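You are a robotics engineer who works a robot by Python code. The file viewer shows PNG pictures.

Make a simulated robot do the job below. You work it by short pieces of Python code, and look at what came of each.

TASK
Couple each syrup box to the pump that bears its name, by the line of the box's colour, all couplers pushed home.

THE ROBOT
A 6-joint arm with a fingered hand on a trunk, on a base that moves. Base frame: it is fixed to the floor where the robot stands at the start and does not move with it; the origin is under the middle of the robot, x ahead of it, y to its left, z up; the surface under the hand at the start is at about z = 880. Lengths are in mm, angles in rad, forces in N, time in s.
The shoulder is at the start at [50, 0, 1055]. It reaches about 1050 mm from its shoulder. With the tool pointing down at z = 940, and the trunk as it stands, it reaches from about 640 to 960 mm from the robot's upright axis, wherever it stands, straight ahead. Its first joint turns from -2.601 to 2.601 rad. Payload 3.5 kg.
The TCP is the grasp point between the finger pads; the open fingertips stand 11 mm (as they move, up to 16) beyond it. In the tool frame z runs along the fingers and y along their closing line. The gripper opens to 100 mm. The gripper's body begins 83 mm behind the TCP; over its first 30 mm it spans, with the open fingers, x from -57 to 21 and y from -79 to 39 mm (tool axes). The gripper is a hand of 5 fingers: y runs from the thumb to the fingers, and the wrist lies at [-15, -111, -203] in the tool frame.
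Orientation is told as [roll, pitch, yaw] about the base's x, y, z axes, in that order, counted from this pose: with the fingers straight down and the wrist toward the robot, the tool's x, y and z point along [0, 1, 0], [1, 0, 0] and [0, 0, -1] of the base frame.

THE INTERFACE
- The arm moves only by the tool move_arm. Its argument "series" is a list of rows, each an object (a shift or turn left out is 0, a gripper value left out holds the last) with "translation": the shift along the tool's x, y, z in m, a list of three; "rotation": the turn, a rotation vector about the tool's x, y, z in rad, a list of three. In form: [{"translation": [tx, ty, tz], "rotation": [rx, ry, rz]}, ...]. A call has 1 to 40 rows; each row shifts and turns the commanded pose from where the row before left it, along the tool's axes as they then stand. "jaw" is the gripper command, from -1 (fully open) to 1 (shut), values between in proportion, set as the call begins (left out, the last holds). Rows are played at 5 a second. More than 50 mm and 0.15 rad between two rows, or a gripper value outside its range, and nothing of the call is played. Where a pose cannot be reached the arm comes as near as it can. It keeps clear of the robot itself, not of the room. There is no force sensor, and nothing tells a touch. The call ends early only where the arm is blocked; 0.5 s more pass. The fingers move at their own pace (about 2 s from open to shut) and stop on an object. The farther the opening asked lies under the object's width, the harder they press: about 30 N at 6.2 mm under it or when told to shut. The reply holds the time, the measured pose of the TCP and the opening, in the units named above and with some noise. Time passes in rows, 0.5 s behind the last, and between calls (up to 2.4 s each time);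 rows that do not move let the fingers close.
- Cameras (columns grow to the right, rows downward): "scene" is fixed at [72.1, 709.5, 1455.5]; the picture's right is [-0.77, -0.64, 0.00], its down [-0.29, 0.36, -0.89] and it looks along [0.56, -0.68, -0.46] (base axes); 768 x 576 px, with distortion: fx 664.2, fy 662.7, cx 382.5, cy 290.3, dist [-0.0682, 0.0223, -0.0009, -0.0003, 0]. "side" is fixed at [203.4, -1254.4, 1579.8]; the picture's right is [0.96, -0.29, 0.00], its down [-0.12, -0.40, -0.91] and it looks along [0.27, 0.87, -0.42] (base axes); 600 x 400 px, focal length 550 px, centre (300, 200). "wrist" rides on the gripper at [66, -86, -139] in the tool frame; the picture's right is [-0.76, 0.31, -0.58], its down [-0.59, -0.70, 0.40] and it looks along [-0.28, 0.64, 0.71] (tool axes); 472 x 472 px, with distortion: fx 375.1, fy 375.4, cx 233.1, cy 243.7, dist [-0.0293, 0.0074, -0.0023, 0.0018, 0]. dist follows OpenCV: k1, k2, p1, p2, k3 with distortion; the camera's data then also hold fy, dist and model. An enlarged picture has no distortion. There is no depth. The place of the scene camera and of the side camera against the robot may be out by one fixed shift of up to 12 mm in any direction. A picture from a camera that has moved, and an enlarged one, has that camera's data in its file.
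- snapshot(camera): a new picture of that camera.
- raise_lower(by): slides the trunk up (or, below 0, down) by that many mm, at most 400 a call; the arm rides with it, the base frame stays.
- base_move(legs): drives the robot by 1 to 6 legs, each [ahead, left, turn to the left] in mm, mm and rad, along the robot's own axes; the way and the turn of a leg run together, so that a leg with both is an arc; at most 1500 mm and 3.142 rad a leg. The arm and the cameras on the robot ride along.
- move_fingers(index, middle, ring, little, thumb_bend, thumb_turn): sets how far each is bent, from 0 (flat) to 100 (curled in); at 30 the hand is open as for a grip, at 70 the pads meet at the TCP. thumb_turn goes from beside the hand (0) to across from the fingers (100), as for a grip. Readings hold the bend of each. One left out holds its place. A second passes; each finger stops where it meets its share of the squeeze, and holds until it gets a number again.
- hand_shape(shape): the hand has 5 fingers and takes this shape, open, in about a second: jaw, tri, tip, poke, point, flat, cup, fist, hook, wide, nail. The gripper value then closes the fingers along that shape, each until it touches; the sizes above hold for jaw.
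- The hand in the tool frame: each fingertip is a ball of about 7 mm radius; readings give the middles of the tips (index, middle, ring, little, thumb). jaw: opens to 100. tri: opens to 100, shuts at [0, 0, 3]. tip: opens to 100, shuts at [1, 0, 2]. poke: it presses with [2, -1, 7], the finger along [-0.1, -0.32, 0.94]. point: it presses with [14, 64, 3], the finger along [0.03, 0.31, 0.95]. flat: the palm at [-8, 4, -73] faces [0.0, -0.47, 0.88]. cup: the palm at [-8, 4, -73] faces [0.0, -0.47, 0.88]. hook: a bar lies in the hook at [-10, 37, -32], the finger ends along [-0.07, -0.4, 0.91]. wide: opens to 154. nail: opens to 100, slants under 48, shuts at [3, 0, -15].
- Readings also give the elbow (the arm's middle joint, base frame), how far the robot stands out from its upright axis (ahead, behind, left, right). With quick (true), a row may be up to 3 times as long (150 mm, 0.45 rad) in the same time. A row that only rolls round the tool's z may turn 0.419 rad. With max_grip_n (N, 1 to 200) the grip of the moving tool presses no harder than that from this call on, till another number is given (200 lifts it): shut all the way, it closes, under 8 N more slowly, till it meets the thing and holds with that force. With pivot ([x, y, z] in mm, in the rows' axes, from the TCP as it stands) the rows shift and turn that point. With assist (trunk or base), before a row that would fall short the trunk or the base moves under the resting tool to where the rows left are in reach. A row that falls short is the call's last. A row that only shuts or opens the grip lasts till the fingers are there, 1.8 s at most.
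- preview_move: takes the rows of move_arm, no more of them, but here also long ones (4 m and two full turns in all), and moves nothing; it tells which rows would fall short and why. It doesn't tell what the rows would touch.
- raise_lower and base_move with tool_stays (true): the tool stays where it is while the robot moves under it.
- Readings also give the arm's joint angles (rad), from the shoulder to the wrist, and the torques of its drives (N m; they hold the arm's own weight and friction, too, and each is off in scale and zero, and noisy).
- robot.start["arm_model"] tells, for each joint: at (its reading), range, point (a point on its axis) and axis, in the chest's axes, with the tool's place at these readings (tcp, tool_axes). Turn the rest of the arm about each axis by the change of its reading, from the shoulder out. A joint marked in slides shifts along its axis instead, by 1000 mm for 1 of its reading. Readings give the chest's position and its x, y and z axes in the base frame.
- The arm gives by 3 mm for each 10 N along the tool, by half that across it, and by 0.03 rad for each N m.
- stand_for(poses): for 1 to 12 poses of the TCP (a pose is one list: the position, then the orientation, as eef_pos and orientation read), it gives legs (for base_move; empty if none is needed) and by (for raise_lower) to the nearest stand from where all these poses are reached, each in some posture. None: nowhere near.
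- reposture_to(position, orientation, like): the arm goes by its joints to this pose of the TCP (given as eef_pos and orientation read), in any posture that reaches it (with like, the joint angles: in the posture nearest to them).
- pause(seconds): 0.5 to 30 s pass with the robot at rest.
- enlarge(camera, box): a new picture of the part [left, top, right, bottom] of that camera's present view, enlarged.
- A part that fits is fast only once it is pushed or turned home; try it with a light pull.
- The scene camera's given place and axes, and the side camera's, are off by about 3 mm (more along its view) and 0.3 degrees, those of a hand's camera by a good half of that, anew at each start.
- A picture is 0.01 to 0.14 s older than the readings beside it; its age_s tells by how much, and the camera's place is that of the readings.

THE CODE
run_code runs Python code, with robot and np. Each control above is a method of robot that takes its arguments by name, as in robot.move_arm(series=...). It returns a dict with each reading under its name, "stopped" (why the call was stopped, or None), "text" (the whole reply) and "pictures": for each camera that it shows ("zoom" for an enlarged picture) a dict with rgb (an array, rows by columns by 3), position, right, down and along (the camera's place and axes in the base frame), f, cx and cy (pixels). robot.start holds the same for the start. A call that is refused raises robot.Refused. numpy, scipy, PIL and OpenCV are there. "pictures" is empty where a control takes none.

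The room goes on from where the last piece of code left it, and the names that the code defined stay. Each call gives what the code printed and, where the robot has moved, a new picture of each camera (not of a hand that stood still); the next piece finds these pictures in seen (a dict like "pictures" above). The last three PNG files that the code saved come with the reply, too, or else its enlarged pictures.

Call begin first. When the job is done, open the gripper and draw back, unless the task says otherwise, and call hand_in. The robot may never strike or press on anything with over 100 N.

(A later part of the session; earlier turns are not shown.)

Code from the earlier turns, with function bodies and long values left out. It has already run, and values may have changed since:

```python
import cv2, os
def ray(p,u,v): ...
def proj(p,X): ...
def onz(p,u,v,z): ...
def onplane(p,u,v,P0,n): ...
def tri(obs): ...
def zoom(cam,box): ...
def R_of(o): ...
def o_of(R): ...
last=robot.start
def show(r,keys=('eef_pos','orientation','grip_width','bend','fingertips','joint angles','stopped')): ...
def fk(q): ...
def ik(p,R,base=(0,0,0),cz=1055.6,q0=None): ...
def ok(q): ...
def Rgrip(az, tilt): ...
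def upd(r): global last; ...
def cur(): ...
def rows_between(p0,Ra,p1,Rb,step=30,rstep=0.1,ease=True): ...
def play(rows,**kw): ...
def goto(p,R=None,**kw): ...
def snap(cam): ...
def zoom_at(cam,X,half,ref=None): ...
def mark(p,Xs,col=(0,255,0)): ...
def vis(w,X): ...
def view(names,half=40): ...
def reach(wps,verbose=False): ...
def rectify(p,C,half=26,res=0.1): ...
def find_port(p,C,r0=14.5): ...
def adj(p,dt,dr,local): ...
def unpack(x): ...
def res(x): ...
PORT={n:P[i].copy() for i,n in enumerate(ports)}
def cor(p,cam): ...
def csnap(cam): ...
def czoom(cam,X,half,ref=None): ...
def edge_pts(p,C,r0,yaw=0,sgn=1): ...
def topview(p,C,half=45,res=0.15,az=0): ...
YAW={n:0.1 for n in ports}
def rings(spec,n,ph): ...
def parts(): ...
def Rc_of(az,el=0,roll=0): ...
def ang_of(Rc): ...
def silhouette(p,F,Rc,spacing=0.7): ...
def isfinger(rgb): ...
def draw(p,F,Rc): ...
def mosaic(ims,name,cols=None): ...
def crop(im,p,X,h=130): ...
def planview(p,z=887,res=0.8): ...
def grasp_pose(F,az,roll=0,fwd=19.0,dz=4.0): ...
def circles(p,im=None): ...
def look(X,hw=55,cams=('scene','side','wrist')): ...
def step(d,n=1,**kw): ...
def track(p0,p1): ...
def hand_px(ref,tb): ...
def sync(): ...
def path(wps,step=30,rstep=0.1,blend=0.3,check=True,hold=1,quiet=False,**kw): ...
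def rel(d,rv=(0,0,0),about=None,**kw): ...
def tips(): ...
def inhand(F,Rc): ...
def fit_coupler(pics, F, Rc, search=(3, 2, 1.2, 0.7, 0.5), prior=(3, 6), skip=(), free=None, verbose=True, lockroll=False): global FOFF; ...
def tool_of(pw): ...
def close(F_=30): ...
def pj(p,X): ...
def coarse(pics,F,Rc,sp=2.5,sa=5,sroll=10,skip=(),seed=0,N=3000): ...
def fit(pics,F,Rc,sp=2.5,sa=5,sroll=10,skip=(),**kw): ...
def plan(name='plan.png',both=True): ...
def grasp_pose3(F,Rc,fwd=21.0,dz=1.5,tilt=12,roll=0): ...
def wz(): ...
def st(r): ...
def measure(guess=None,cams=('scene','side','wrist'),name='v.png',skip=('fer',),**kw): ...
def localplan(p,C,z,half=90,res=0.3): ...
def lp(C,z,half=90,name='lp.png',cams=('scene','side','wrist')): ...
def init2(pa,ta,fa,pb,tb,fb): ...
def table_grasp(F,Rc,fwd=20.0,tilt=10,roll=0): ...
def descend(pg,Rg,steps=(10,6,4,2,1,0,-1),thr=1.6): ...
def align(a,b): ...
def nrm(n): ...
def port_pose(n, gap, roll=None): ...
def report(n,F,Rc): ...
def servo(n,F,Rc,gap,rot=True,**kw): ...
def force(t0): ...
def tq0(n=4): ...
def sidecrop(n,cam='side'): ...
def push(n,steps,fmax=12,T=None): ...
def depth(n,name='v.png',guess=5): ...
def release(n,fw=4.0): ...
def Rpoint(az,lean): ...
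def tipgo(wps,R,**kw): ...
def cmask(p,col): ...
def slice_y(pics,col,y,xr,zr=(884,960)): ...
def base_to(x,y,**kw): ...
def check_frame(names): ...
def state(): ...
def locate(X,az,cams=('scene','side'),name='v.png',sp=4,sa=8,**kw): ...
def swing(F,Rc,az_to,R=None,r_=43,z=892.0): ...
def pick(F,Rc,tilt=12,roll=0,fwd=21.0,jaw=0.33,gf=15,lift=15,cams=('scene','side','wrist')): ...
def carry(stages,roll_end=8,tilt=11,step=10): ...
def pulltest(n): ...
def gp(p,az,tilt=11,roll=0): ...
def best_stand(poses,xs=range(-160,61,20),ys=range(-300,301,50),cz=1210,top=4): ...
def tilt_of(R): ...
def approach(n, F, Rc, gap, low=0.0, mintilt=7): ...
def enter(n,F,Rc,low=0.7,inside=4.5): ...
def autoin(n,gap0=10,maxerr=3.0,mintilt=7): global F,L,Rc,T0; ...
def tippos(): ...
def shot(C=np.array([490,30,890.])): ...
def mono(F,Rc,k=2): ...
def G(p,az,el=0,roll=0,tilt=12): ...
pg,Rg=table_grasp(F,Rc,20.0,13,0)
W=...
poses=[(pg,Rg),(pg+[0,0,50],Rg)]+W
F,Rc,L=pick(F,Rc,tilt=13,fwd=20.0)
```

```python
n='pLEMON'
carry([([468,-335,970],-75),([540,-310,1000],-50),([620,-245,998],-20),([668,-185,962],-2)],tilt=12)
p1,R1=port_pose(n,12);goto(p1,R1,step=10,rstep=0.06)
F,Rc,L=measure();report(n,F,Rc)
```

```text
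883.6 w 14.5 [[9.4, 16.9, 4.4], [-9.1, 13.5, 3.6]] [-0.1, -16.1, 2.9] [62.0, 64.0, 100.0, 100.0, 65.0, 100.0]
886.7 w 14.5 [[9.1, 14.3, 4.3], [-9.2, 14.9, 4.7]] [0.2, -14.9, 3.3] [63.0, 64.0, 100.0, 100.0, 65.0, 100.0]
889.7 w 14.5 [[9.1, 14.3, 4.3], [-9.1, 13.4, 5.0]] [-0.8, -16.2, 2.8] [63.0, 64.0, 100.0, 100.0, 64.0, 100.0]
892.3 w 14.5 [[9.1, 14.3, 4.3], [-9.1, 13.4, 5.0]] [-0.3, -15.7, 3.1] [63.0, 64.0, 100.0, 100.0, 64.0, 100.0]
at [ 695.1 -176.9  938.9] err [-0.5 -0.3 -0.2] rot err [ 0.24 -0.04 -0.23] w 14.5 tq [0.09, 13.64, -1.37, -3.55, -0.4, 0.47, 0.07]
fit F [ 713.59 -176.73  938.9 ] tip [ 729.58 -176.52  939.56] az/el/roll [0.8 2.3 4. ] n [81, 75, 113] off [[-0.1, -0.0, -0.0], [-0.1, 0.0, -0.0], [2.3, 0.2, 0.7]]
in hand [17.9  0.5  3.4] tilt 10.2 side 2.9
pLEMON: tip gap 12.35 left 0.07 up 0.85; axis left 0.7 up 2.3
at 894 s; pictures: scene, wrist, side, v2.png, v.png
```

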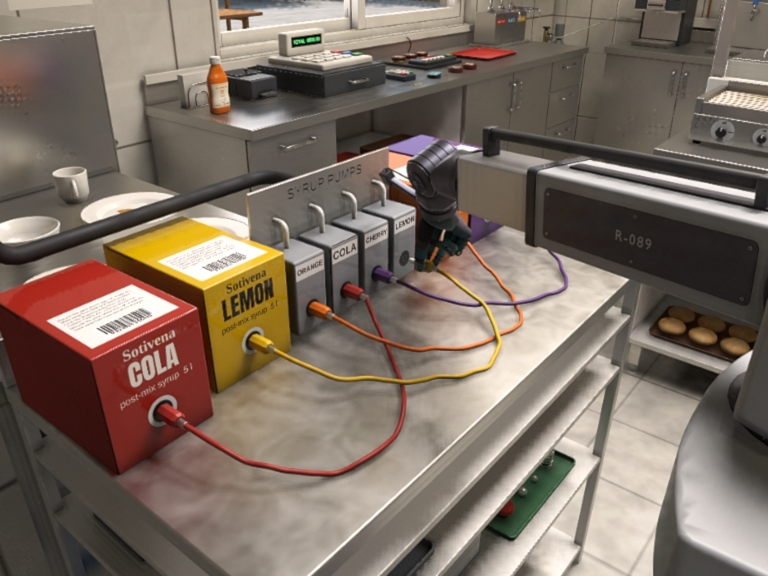

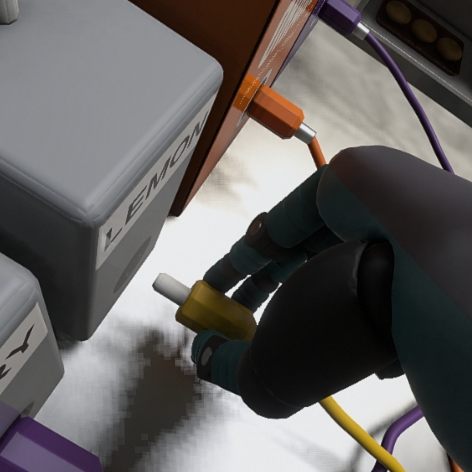

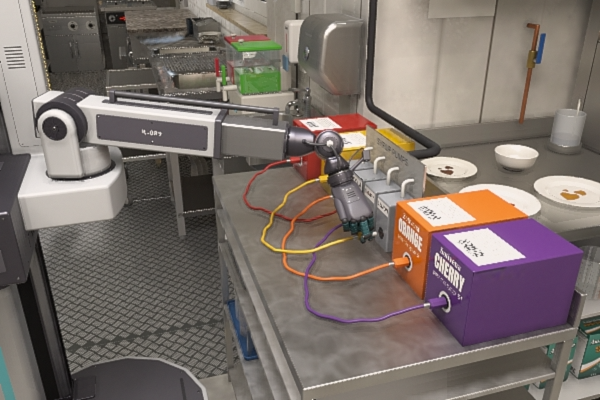

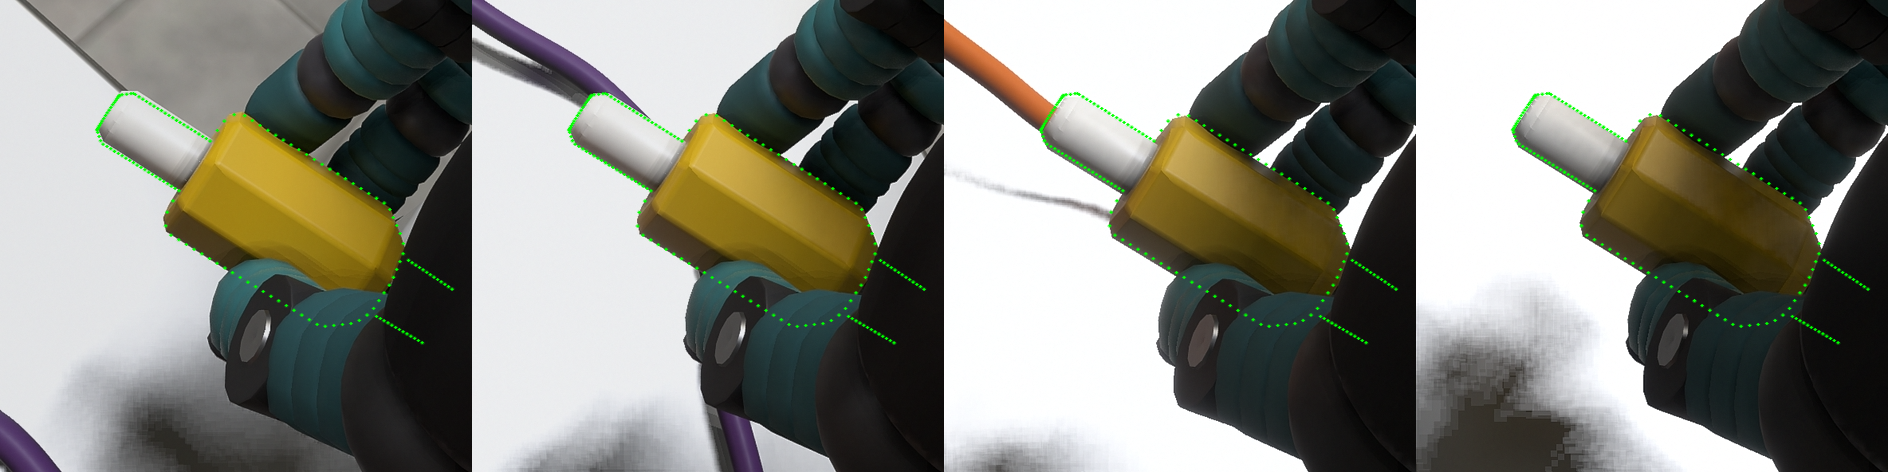

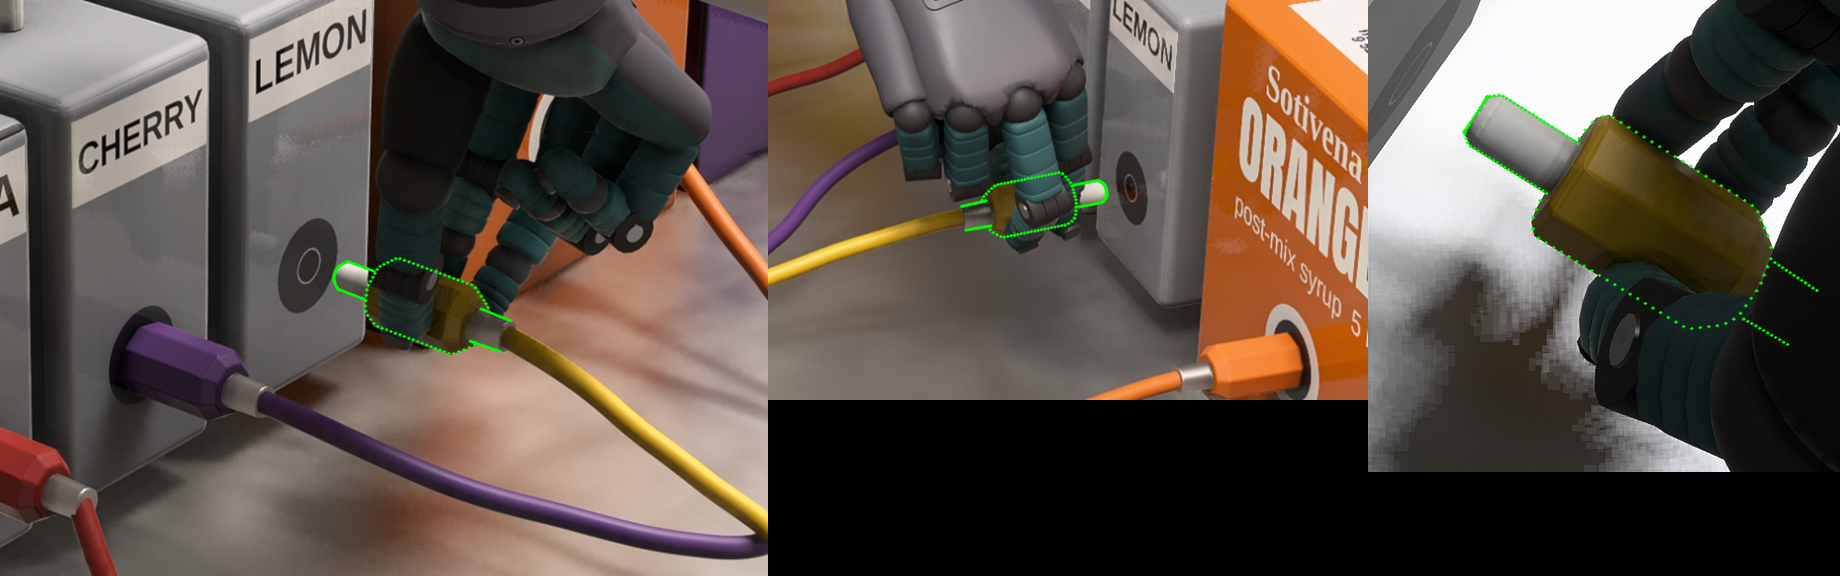

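```python
f_=autoin(n,mintilt=9)
if f_ is not None and f_@nrm(n)<6.5:
    push(n,[3,3],7)
else: mosaic([sidecrop(n),sidecrop(n,'scene')],'v.png',2)
```

```text
fit F [ 713.63 -176.77  938.86] tip [ 729.62 -176.55  939.49] az/el/roll [0.8 2.3 4.3] n [83, 75, 110] off [[-0.1, -0.0, -0.0], [-0.1, 0.0, -0.1], [2.3, 0.3, 0.8]]
in hand [17.9  0.5  3.3] tilt 10.3 side 2.9
pLEMON: tip gap 12.31 left 0.04 up 0.78; axis left 0.7 up 2.3
at [ 702.6 -176.9  939.6] err [-0.7 -0.6 -0. ] rot err [-0.07 -0.21  0.02] w 14.5 tq [-0.22, 14.14, -1.12, -2.74, -0.32, 0.38, 0.03]
hand tilt 10.6
fit F [ 721.43 -176.42  939.56] tip [ 737.43 -176.38  939.57] az/el/roll [0.1 0.  8.5] n [79, 74, 105] off [[-0.1, -0.0, -0.0], [0.1, -0.0, 0.0], [0.4, 0.6, 0.3]]
in hand [18.   0.3  3. ] tilt 10.4 side 2.9
pLEMON: tip gap 4.50 left 0.20 up 0.86; axis left 0.0 up 0.0
creep mm/s 0.07 None None
entered? F [1.  0.7 0.7] [-1.1 -0.4 -0.2]
3 [714.5, -175.8, 940.4] [-0.8  0.7  1.9] F [2.9 0.8 0.7] 13.0
3 [717.7, -175.5, 937.7] [-0.6  1.  -0.8] F [2.9 1.8 0.2] 12.9
at 901 s; pictures: scene, wrist, side, v3.png, v.png
```

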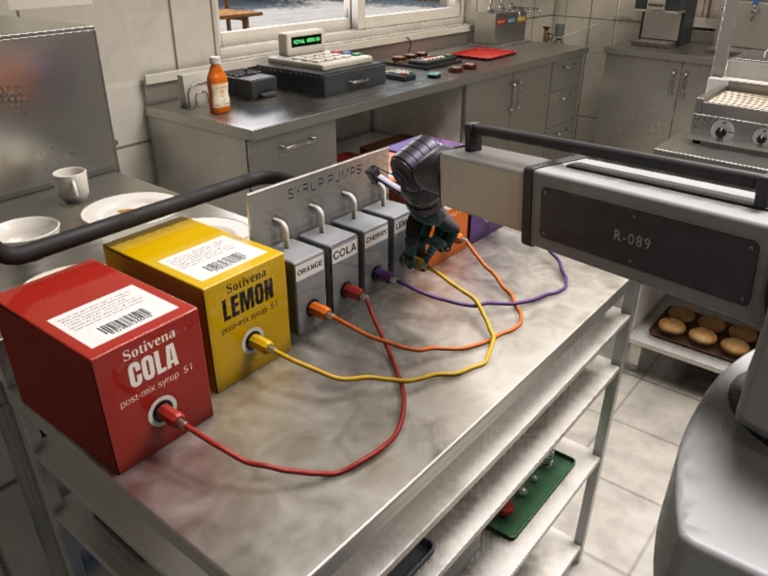

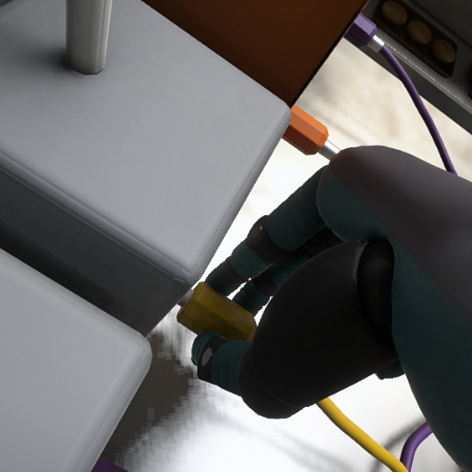

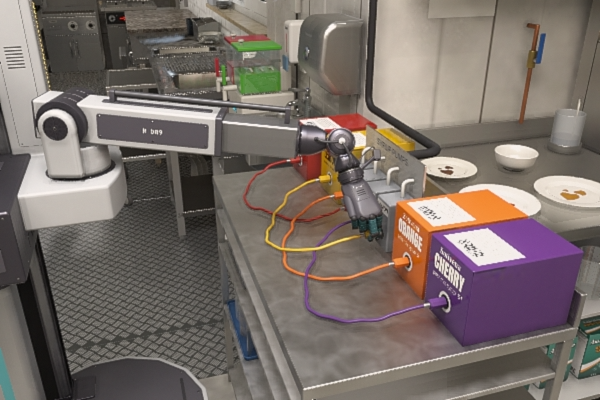

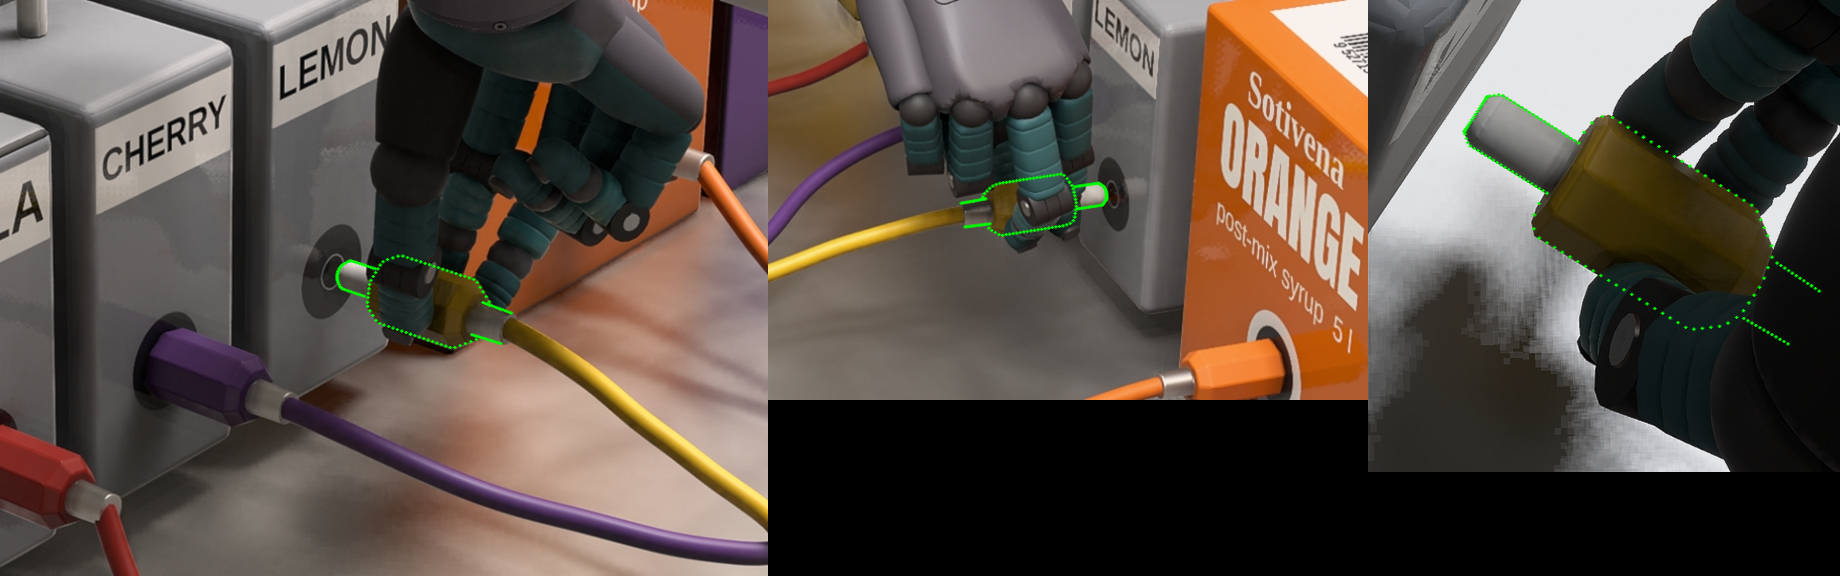

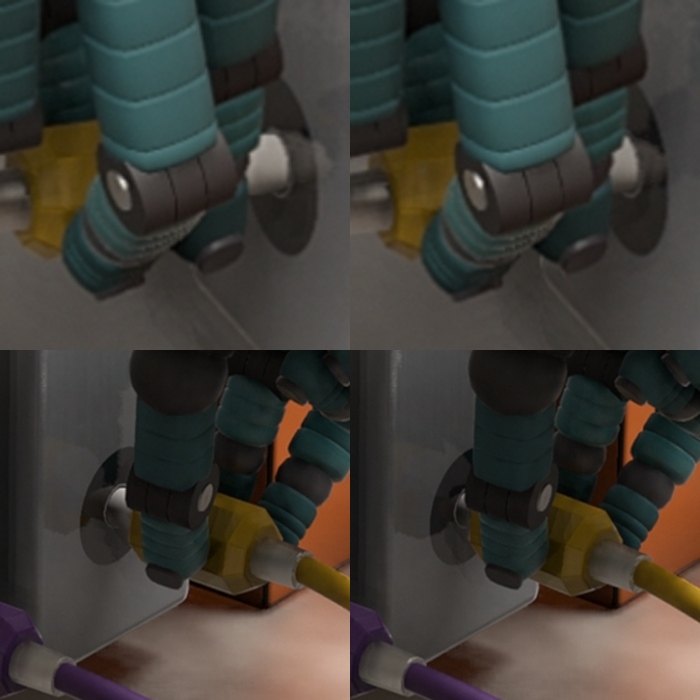

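```python
upd(robot.move_arm(series=[{}]*1,jaw=1,max_grip_n=20))
push(n,[3,2.5,2.5,2,1.5,1.5,1.2],14.5)
Fd,Rd=depth(n,'v2.png',1.0)
```

```text
3 [719.1, -177.3, 939.1] [-2.2 -0.8  0.6] F [6.4 3.2 0.5] 13.2
2.5 [719.3, -176.1, 939.0] [-4.5  0.4  0.5] F [8.4 2.6 0.4] 11.8
2.5 [721.4, -177.9, 938.9] [-4.9 -1.4  0.4] F [12.   2.9  1. ] 11.8
2 [724.6, -176.8, 939.2] [-3.7 -0.3  0.7] F [10.6  2.3 -0.2] 11.8
1.5 [724.7, -177.0, 939.0] [-5.1 -0.5  0.5] F [10.2  2.8  0.2] 11.8
1.5 [725.2, -177.1, 938.9] [-6.1 -0.6  0.4] F [14.4  2.  -0.7] 11.9
fit F [ 741.32 -176.7   939.31] tip [ 757.32 -176.59  939.65] az/el/roll [0.4 1.2 7.2] n [58, 52] off [[-0.2, -0.0, -0.1], [0.2, 0.0, 0.1]]
body to face 0.61
at 909 s; pictures: scene, wrist, side, v.png, v2.png
```

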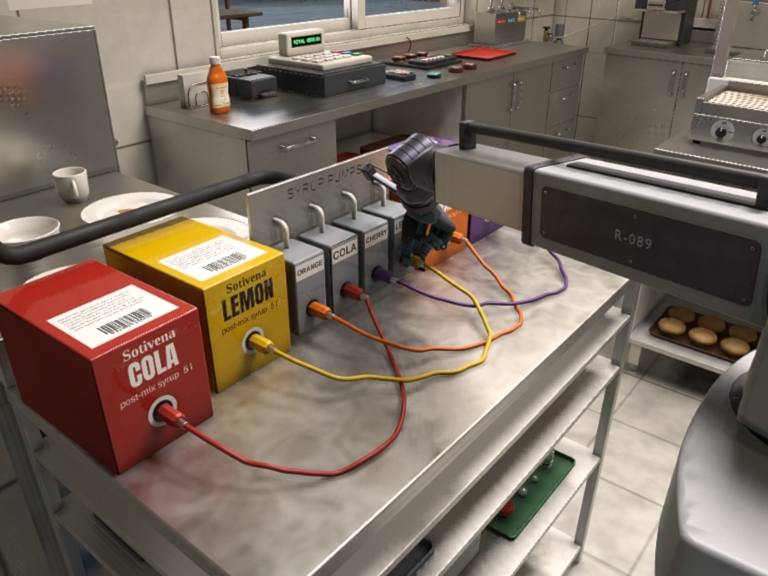

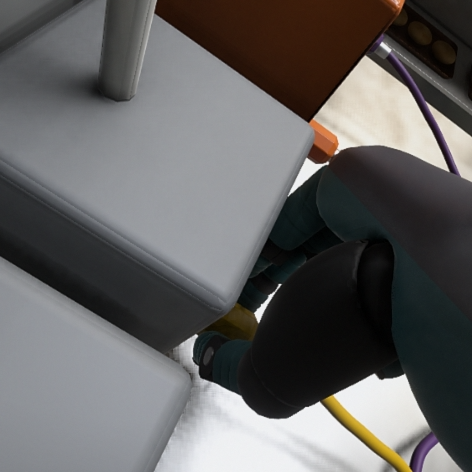

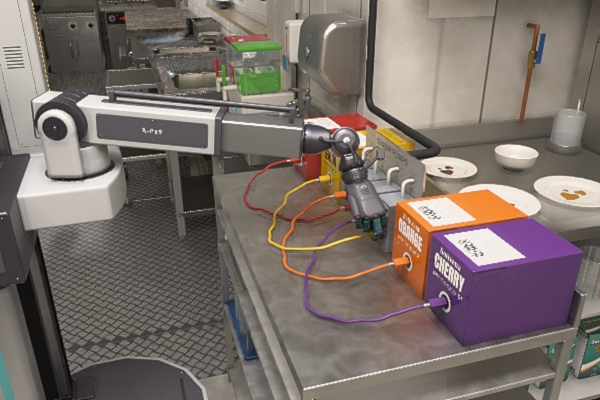

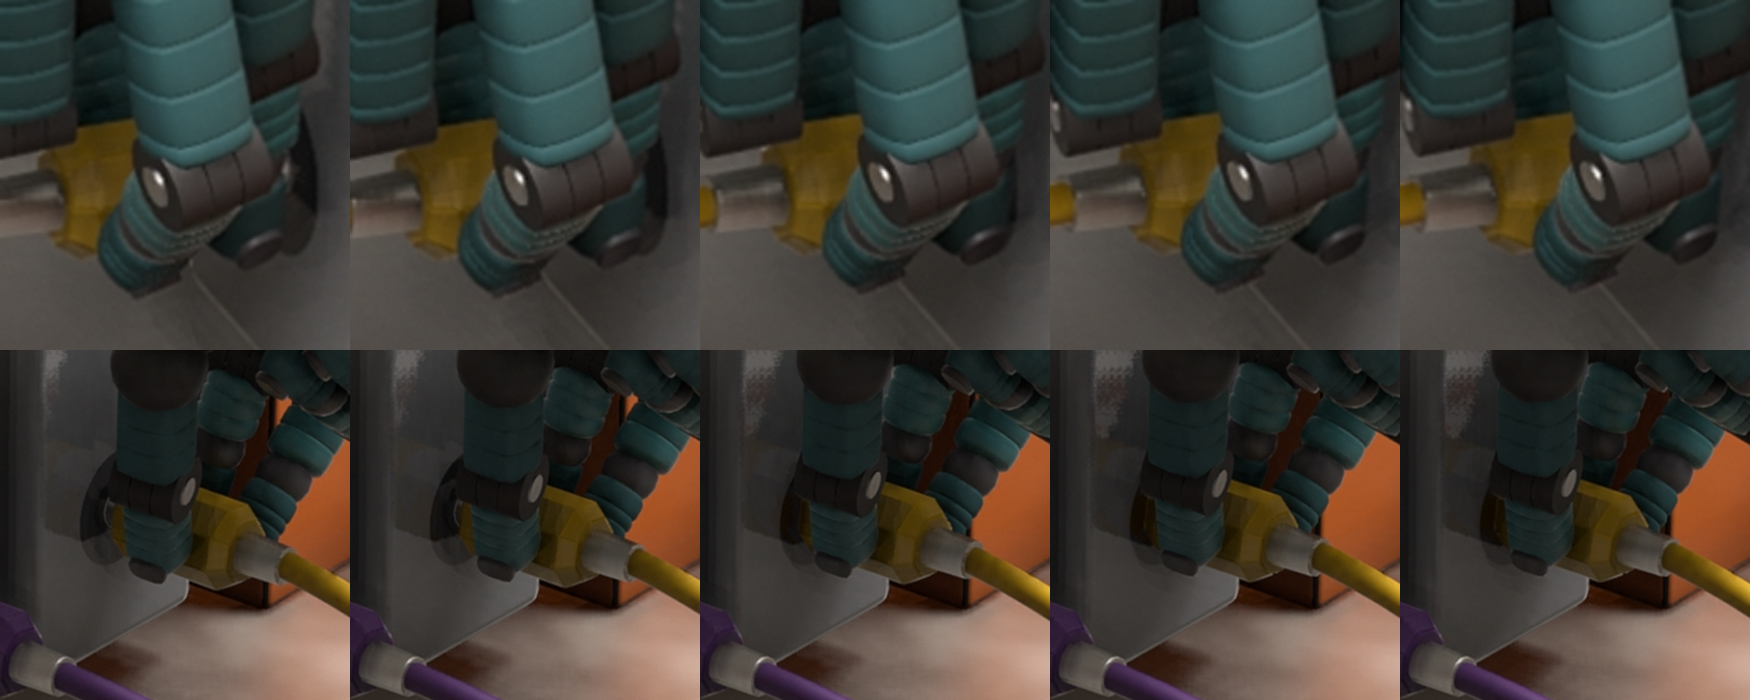

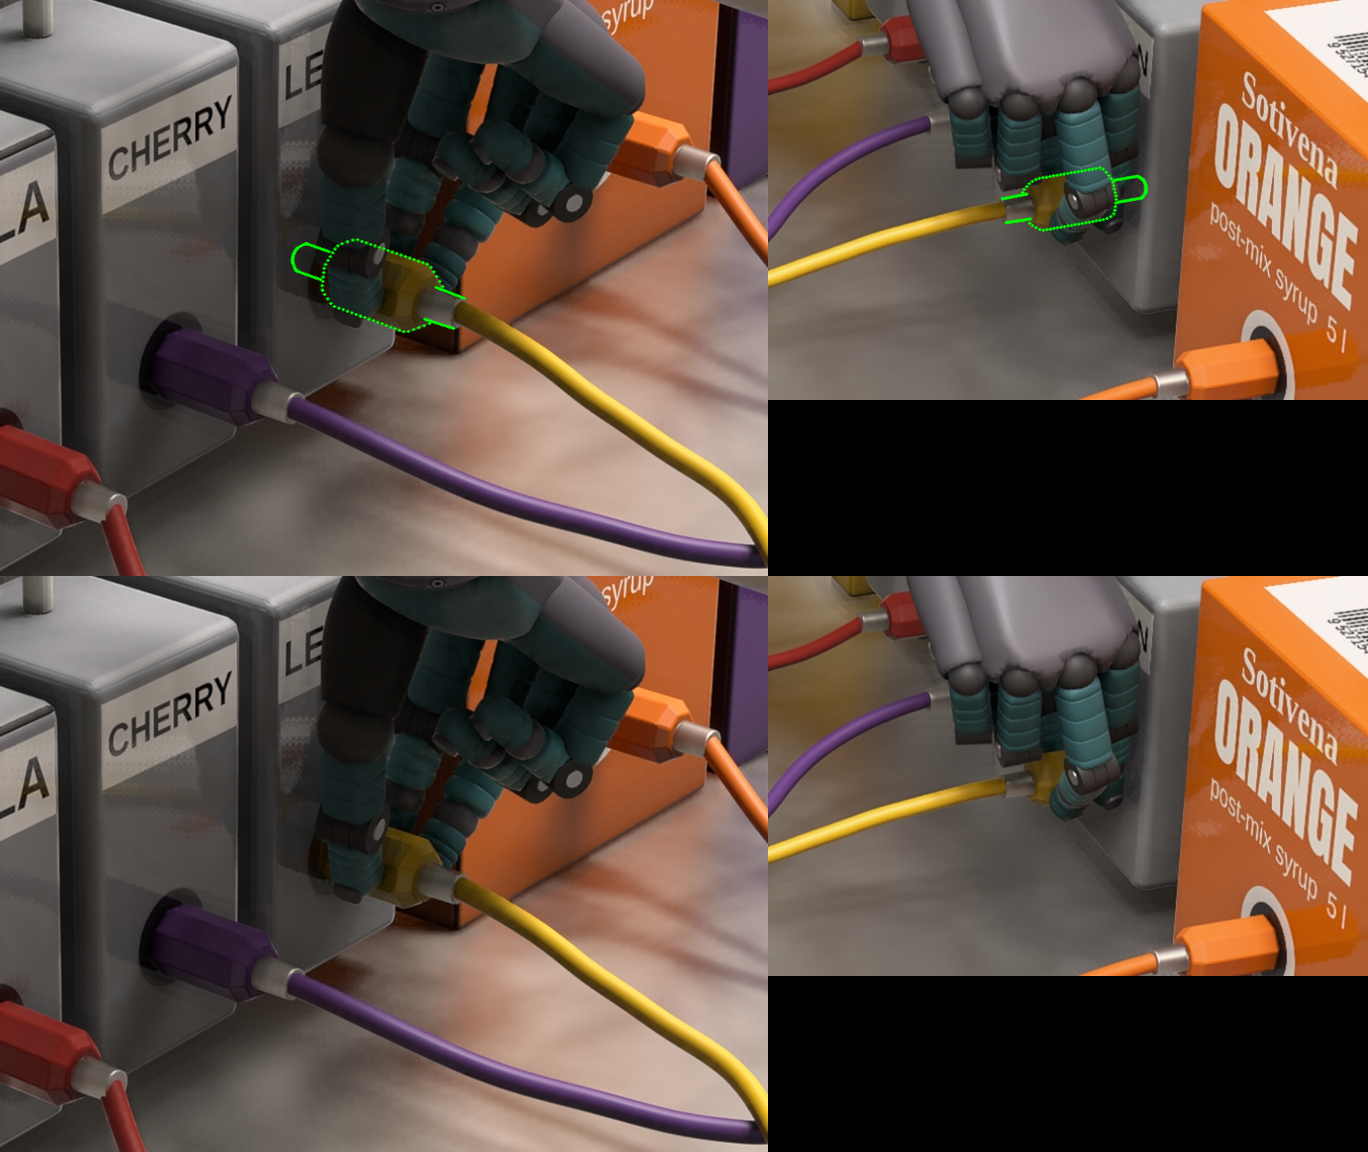

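```python
im=pulltest(n)
release(n,3.5)
goto([600,-200,1130],Rc_of(0)@Rgrip(0,5),step=30)
base_to(-200,0)
upd(robot.move_arm(series=[{}]*5,jaw=-1))
upd(robot.pause(seconds=5))
A=[];B=[]
for n_ in PORT:
    X=PORT[n_]-18*nrm(n_);L=[czoom('scene',X,48),czoom('side',X,33)]
    F_,Rc_,ims=fit(L,PORT[n_]-0.6*nrm(n_),Rc_of(YAW[n_],0,8),sp=2,sa=2,sroll=15,skip=('stem',))
    print('==',n_,'gap',round(float((PORT[n_]-F_)@nrm(n_)),2))
    A.append(cv2.resize(L[0]['rgb'],(480,360)));B.append(cv2.resize(L[1]['rgb'],(480,320)))
mosaic(A,'v.png',4);mosaic(B,'v2.png',4)
```

```text
pull [1.1 4.6 1.5]
pull [-1.6  3.1 -1.1]
pull [-4.7  3.4  2.2]
at [ 639.1 -175.7 1047.7] err [-2.7  0.9 -0.8] rot err [ 0.05 -0.32 -0.05] w 34.1 tq [-0.39, 11.96, -1.09, 2.73, -0.23, 0.34, -0.05]
at [ 599.3 -200.7 1130.8] err [-0.7 -0.7  0.8] rot err [-0.11 -0.04 -0.07] w 34.1 tq [-0.45, 12.02, -1.06, 6.11, -0.53, 0.23, -0.05]
[-199.9, -5.9, 0.008] [-201.8, -0.6, 1211.3] [385.0, -307.4, 1130.4]
fit F [700.76 371.   938.74] tip [716.76 371.34 938.92] az/el/roll [1.2 0.6 7.2] n [86, 96] off [[0.0, 0.0, 0.0], [-0.0, -0.0, -0.0]]
== bCOLA gap 0.09
fit F [739.15 189.15 939.39] tip [755.13 189.83 939.81] az/el/roll [ 2.4  1.5 19. ] n [90, 94] off [[-0.1, -0.0, -0.1], [0.1, 0.0, 0.1]]
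== bLEMON gap 0.5
fit F [741.25  63.98 939.27] tip [757.24  64.35 939.76] az/el/roll [ 1.3  1.8 14.7] n [90, 94] off [[-0.1, 0.0, -0.0], [0.1, -0.0, 0.0]]
== pORANGE gap 0.55
fit F [741.19 -16.28 939.22] tip [757.19 -16.06 939.65] az/el/roll [ 0.8  1.5 14.6] n [92, 94] off [[-0.0, 0.0, -0.0], [0.0, 0.0, 0.0]]
== pCOLA gap 0.64
fit F [741.47 -96.31 939.22] tip [757.47 -96.28 939.67] az/el/roll [ 0.1  1.6 12.9] n [74, 94] off [[-0.0, 0.0, -0.0], [0.0, -0.0, 0.0]]
== pCHERRY gap 0.43
fit F [ 741.47 -176.03  939.18] tip [ 757.47 -176.1   939.6 ] az/el/roll [-0.2  1.5 10.5] n [91, 94] off [[-0.1, 0.0, -0.0], [0.1, -0.0, 0.0]]
== pLEMON gap 0.45
fit F [ 741.92 -316.58  938.95] tip [ 757.92 -316.6   939.12] az/el/roll [-0.1  0.6  7.4] n [90, 92] off [[-0.1, 0.0, -0.1], [0.1, -0.0, 0.1]]
== bORANGE gap 0.12
fit F [ 741.66 -476.86  938.85] tip [ 757.64 -477.43  939.38] az/el/roll [-2.1  1.9 10.9] n [67, 92] off [[-0.1, -0.0, -0.1], [0.1, 0.0, 0.1]]
== bCHERRY gap 0.54
at 932 s; pictures: scene, wrist, side, v.png, v2.png
```

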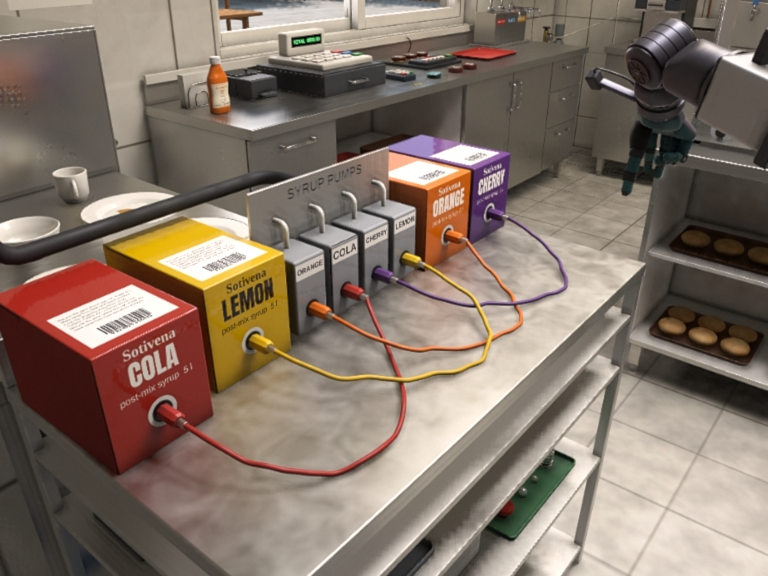

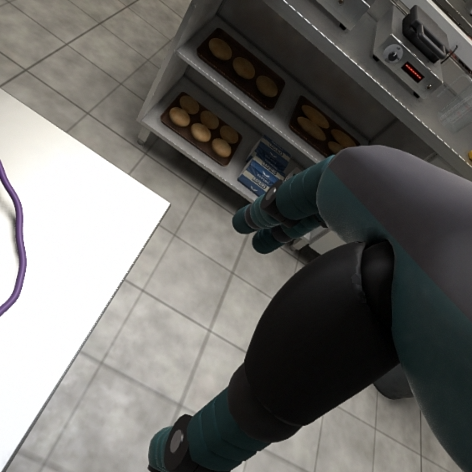

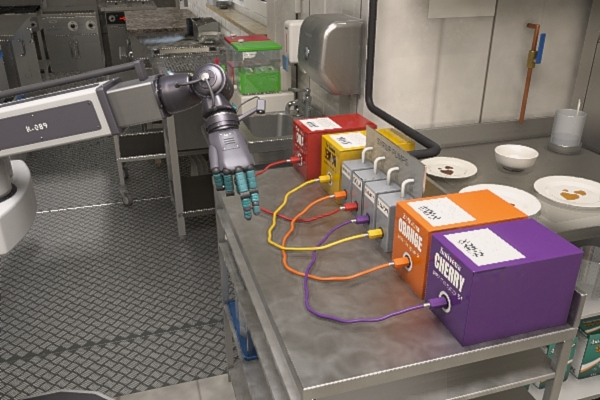

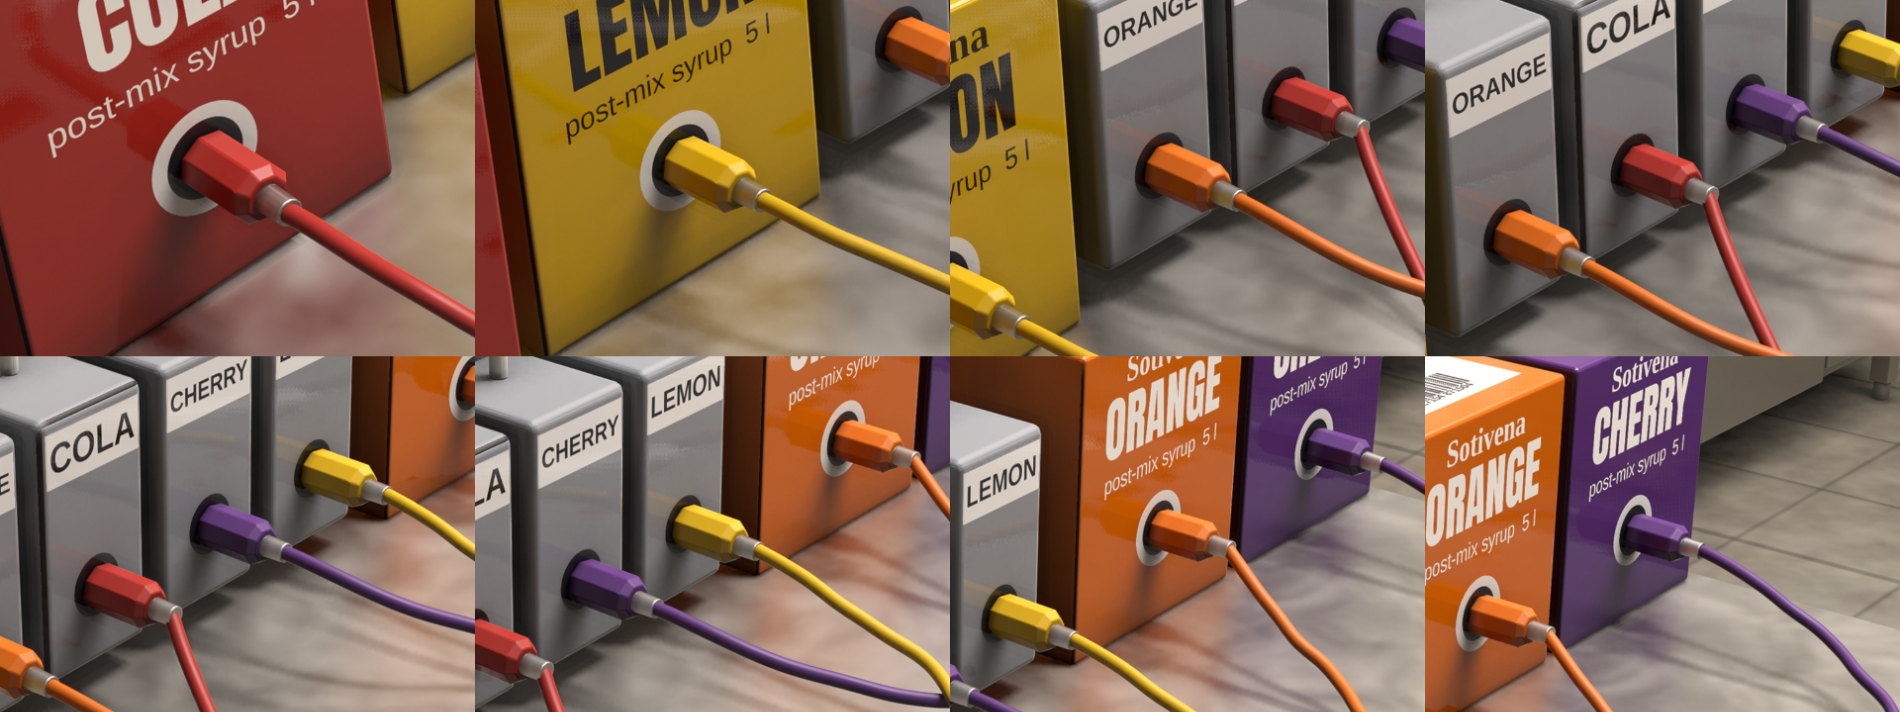

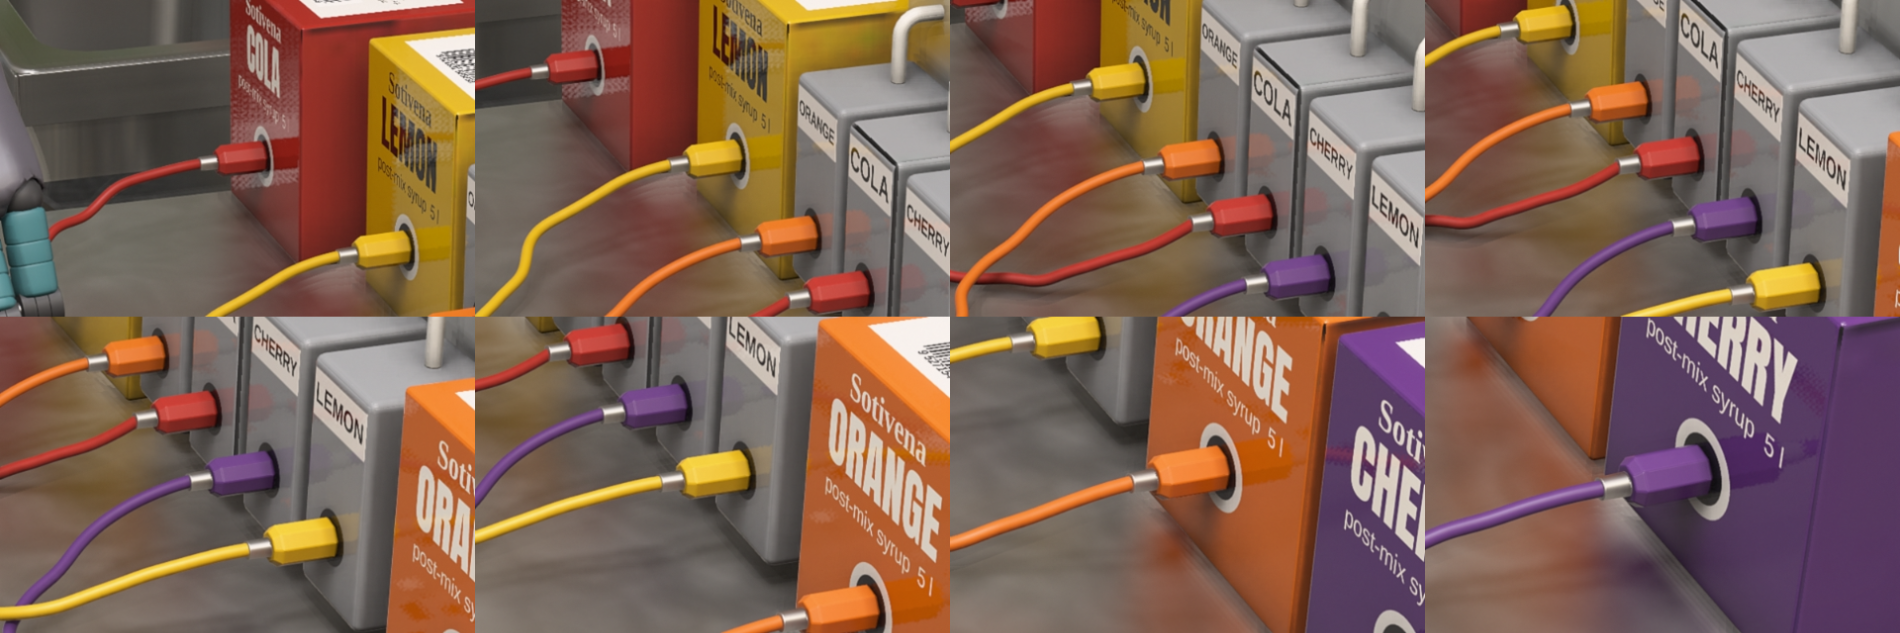

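```python
ims=[]
for c_ in ('scene','side'):
    a=robot.start['pictures'][c_]['rgb'];b=robot.snapshot(camera=c_)['pictures'][c_]['rgb']
    d=np.abs(cv2.GaussianBlur(a,(0,0),1).astype(int)-cv2.GaussianBlur(b,(0,0),1).astype(int)).max(2)
    ims+=[cv2.resize(a,(768,576)),cv2.resize(np.repeat(np.clip(d*4,0,255).astype(np.uint8)[...,None],3,2),(768,576))]
mosaic(ims,'v.png',2)
print(last['grip_width'],last['eef_pos'])
```

```text
100.0 [385.9, -307.4, 1130.2]
at 932 s; pictures: v.png
```

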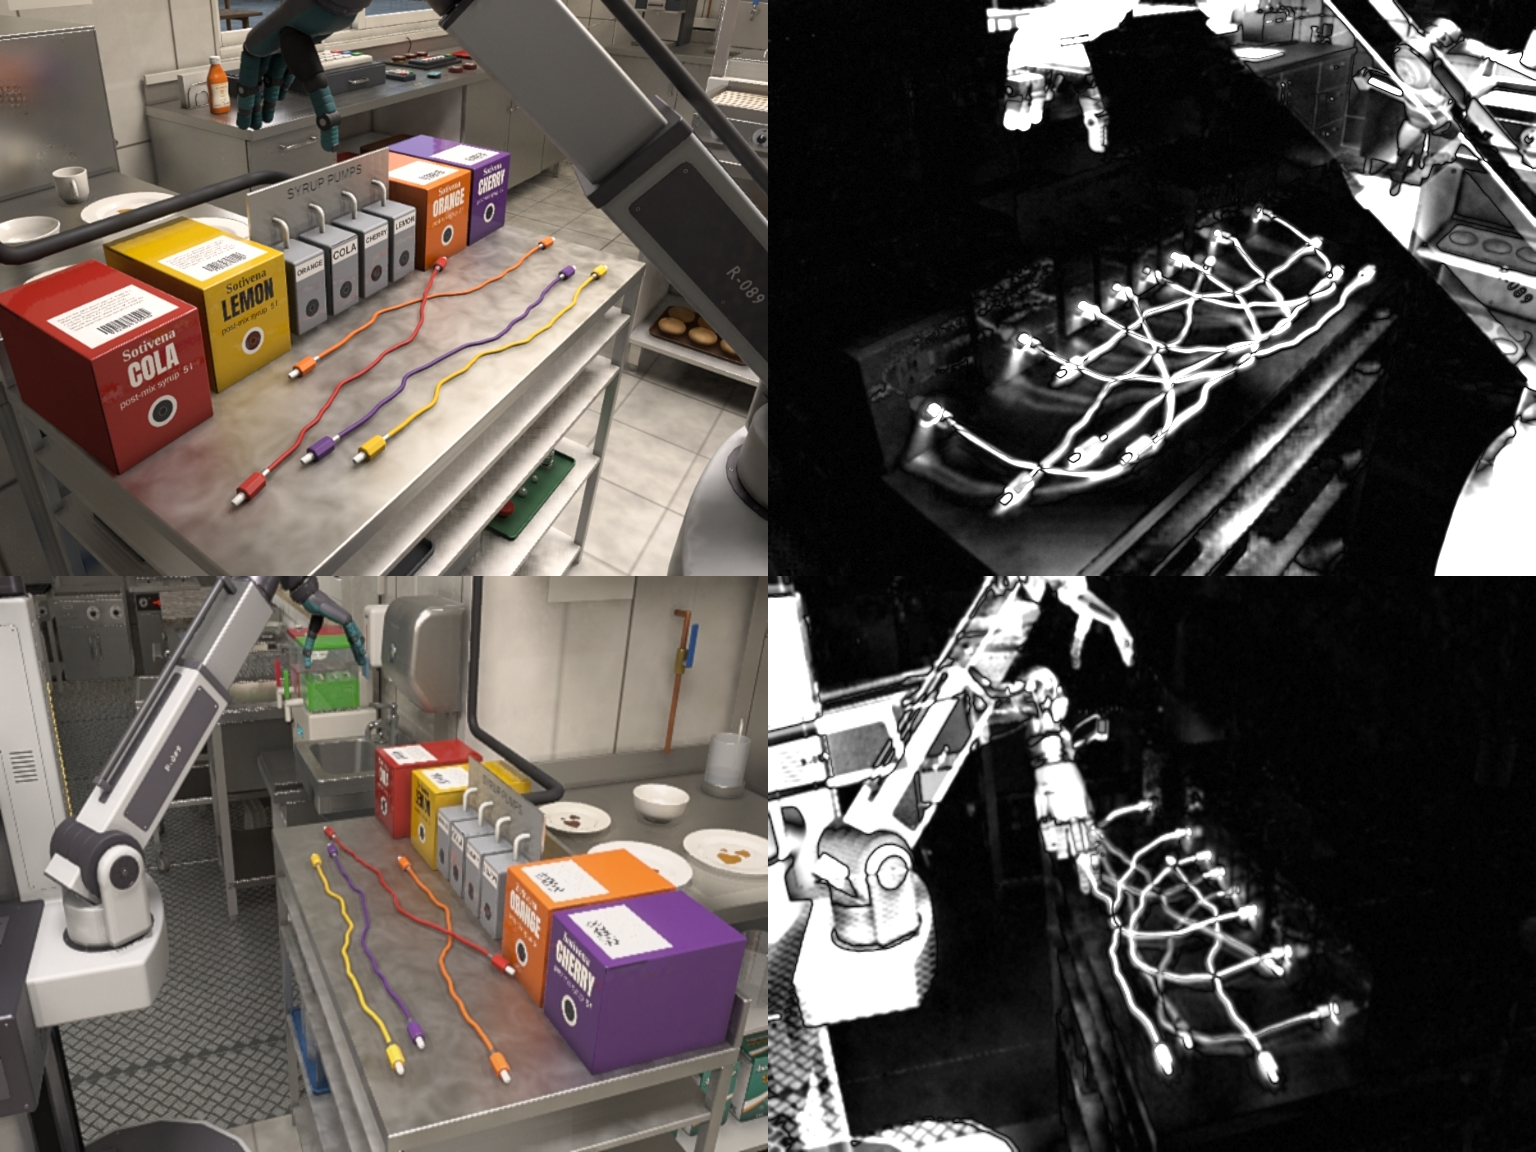

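Request:
hand_in()

```text
Handed in.
```

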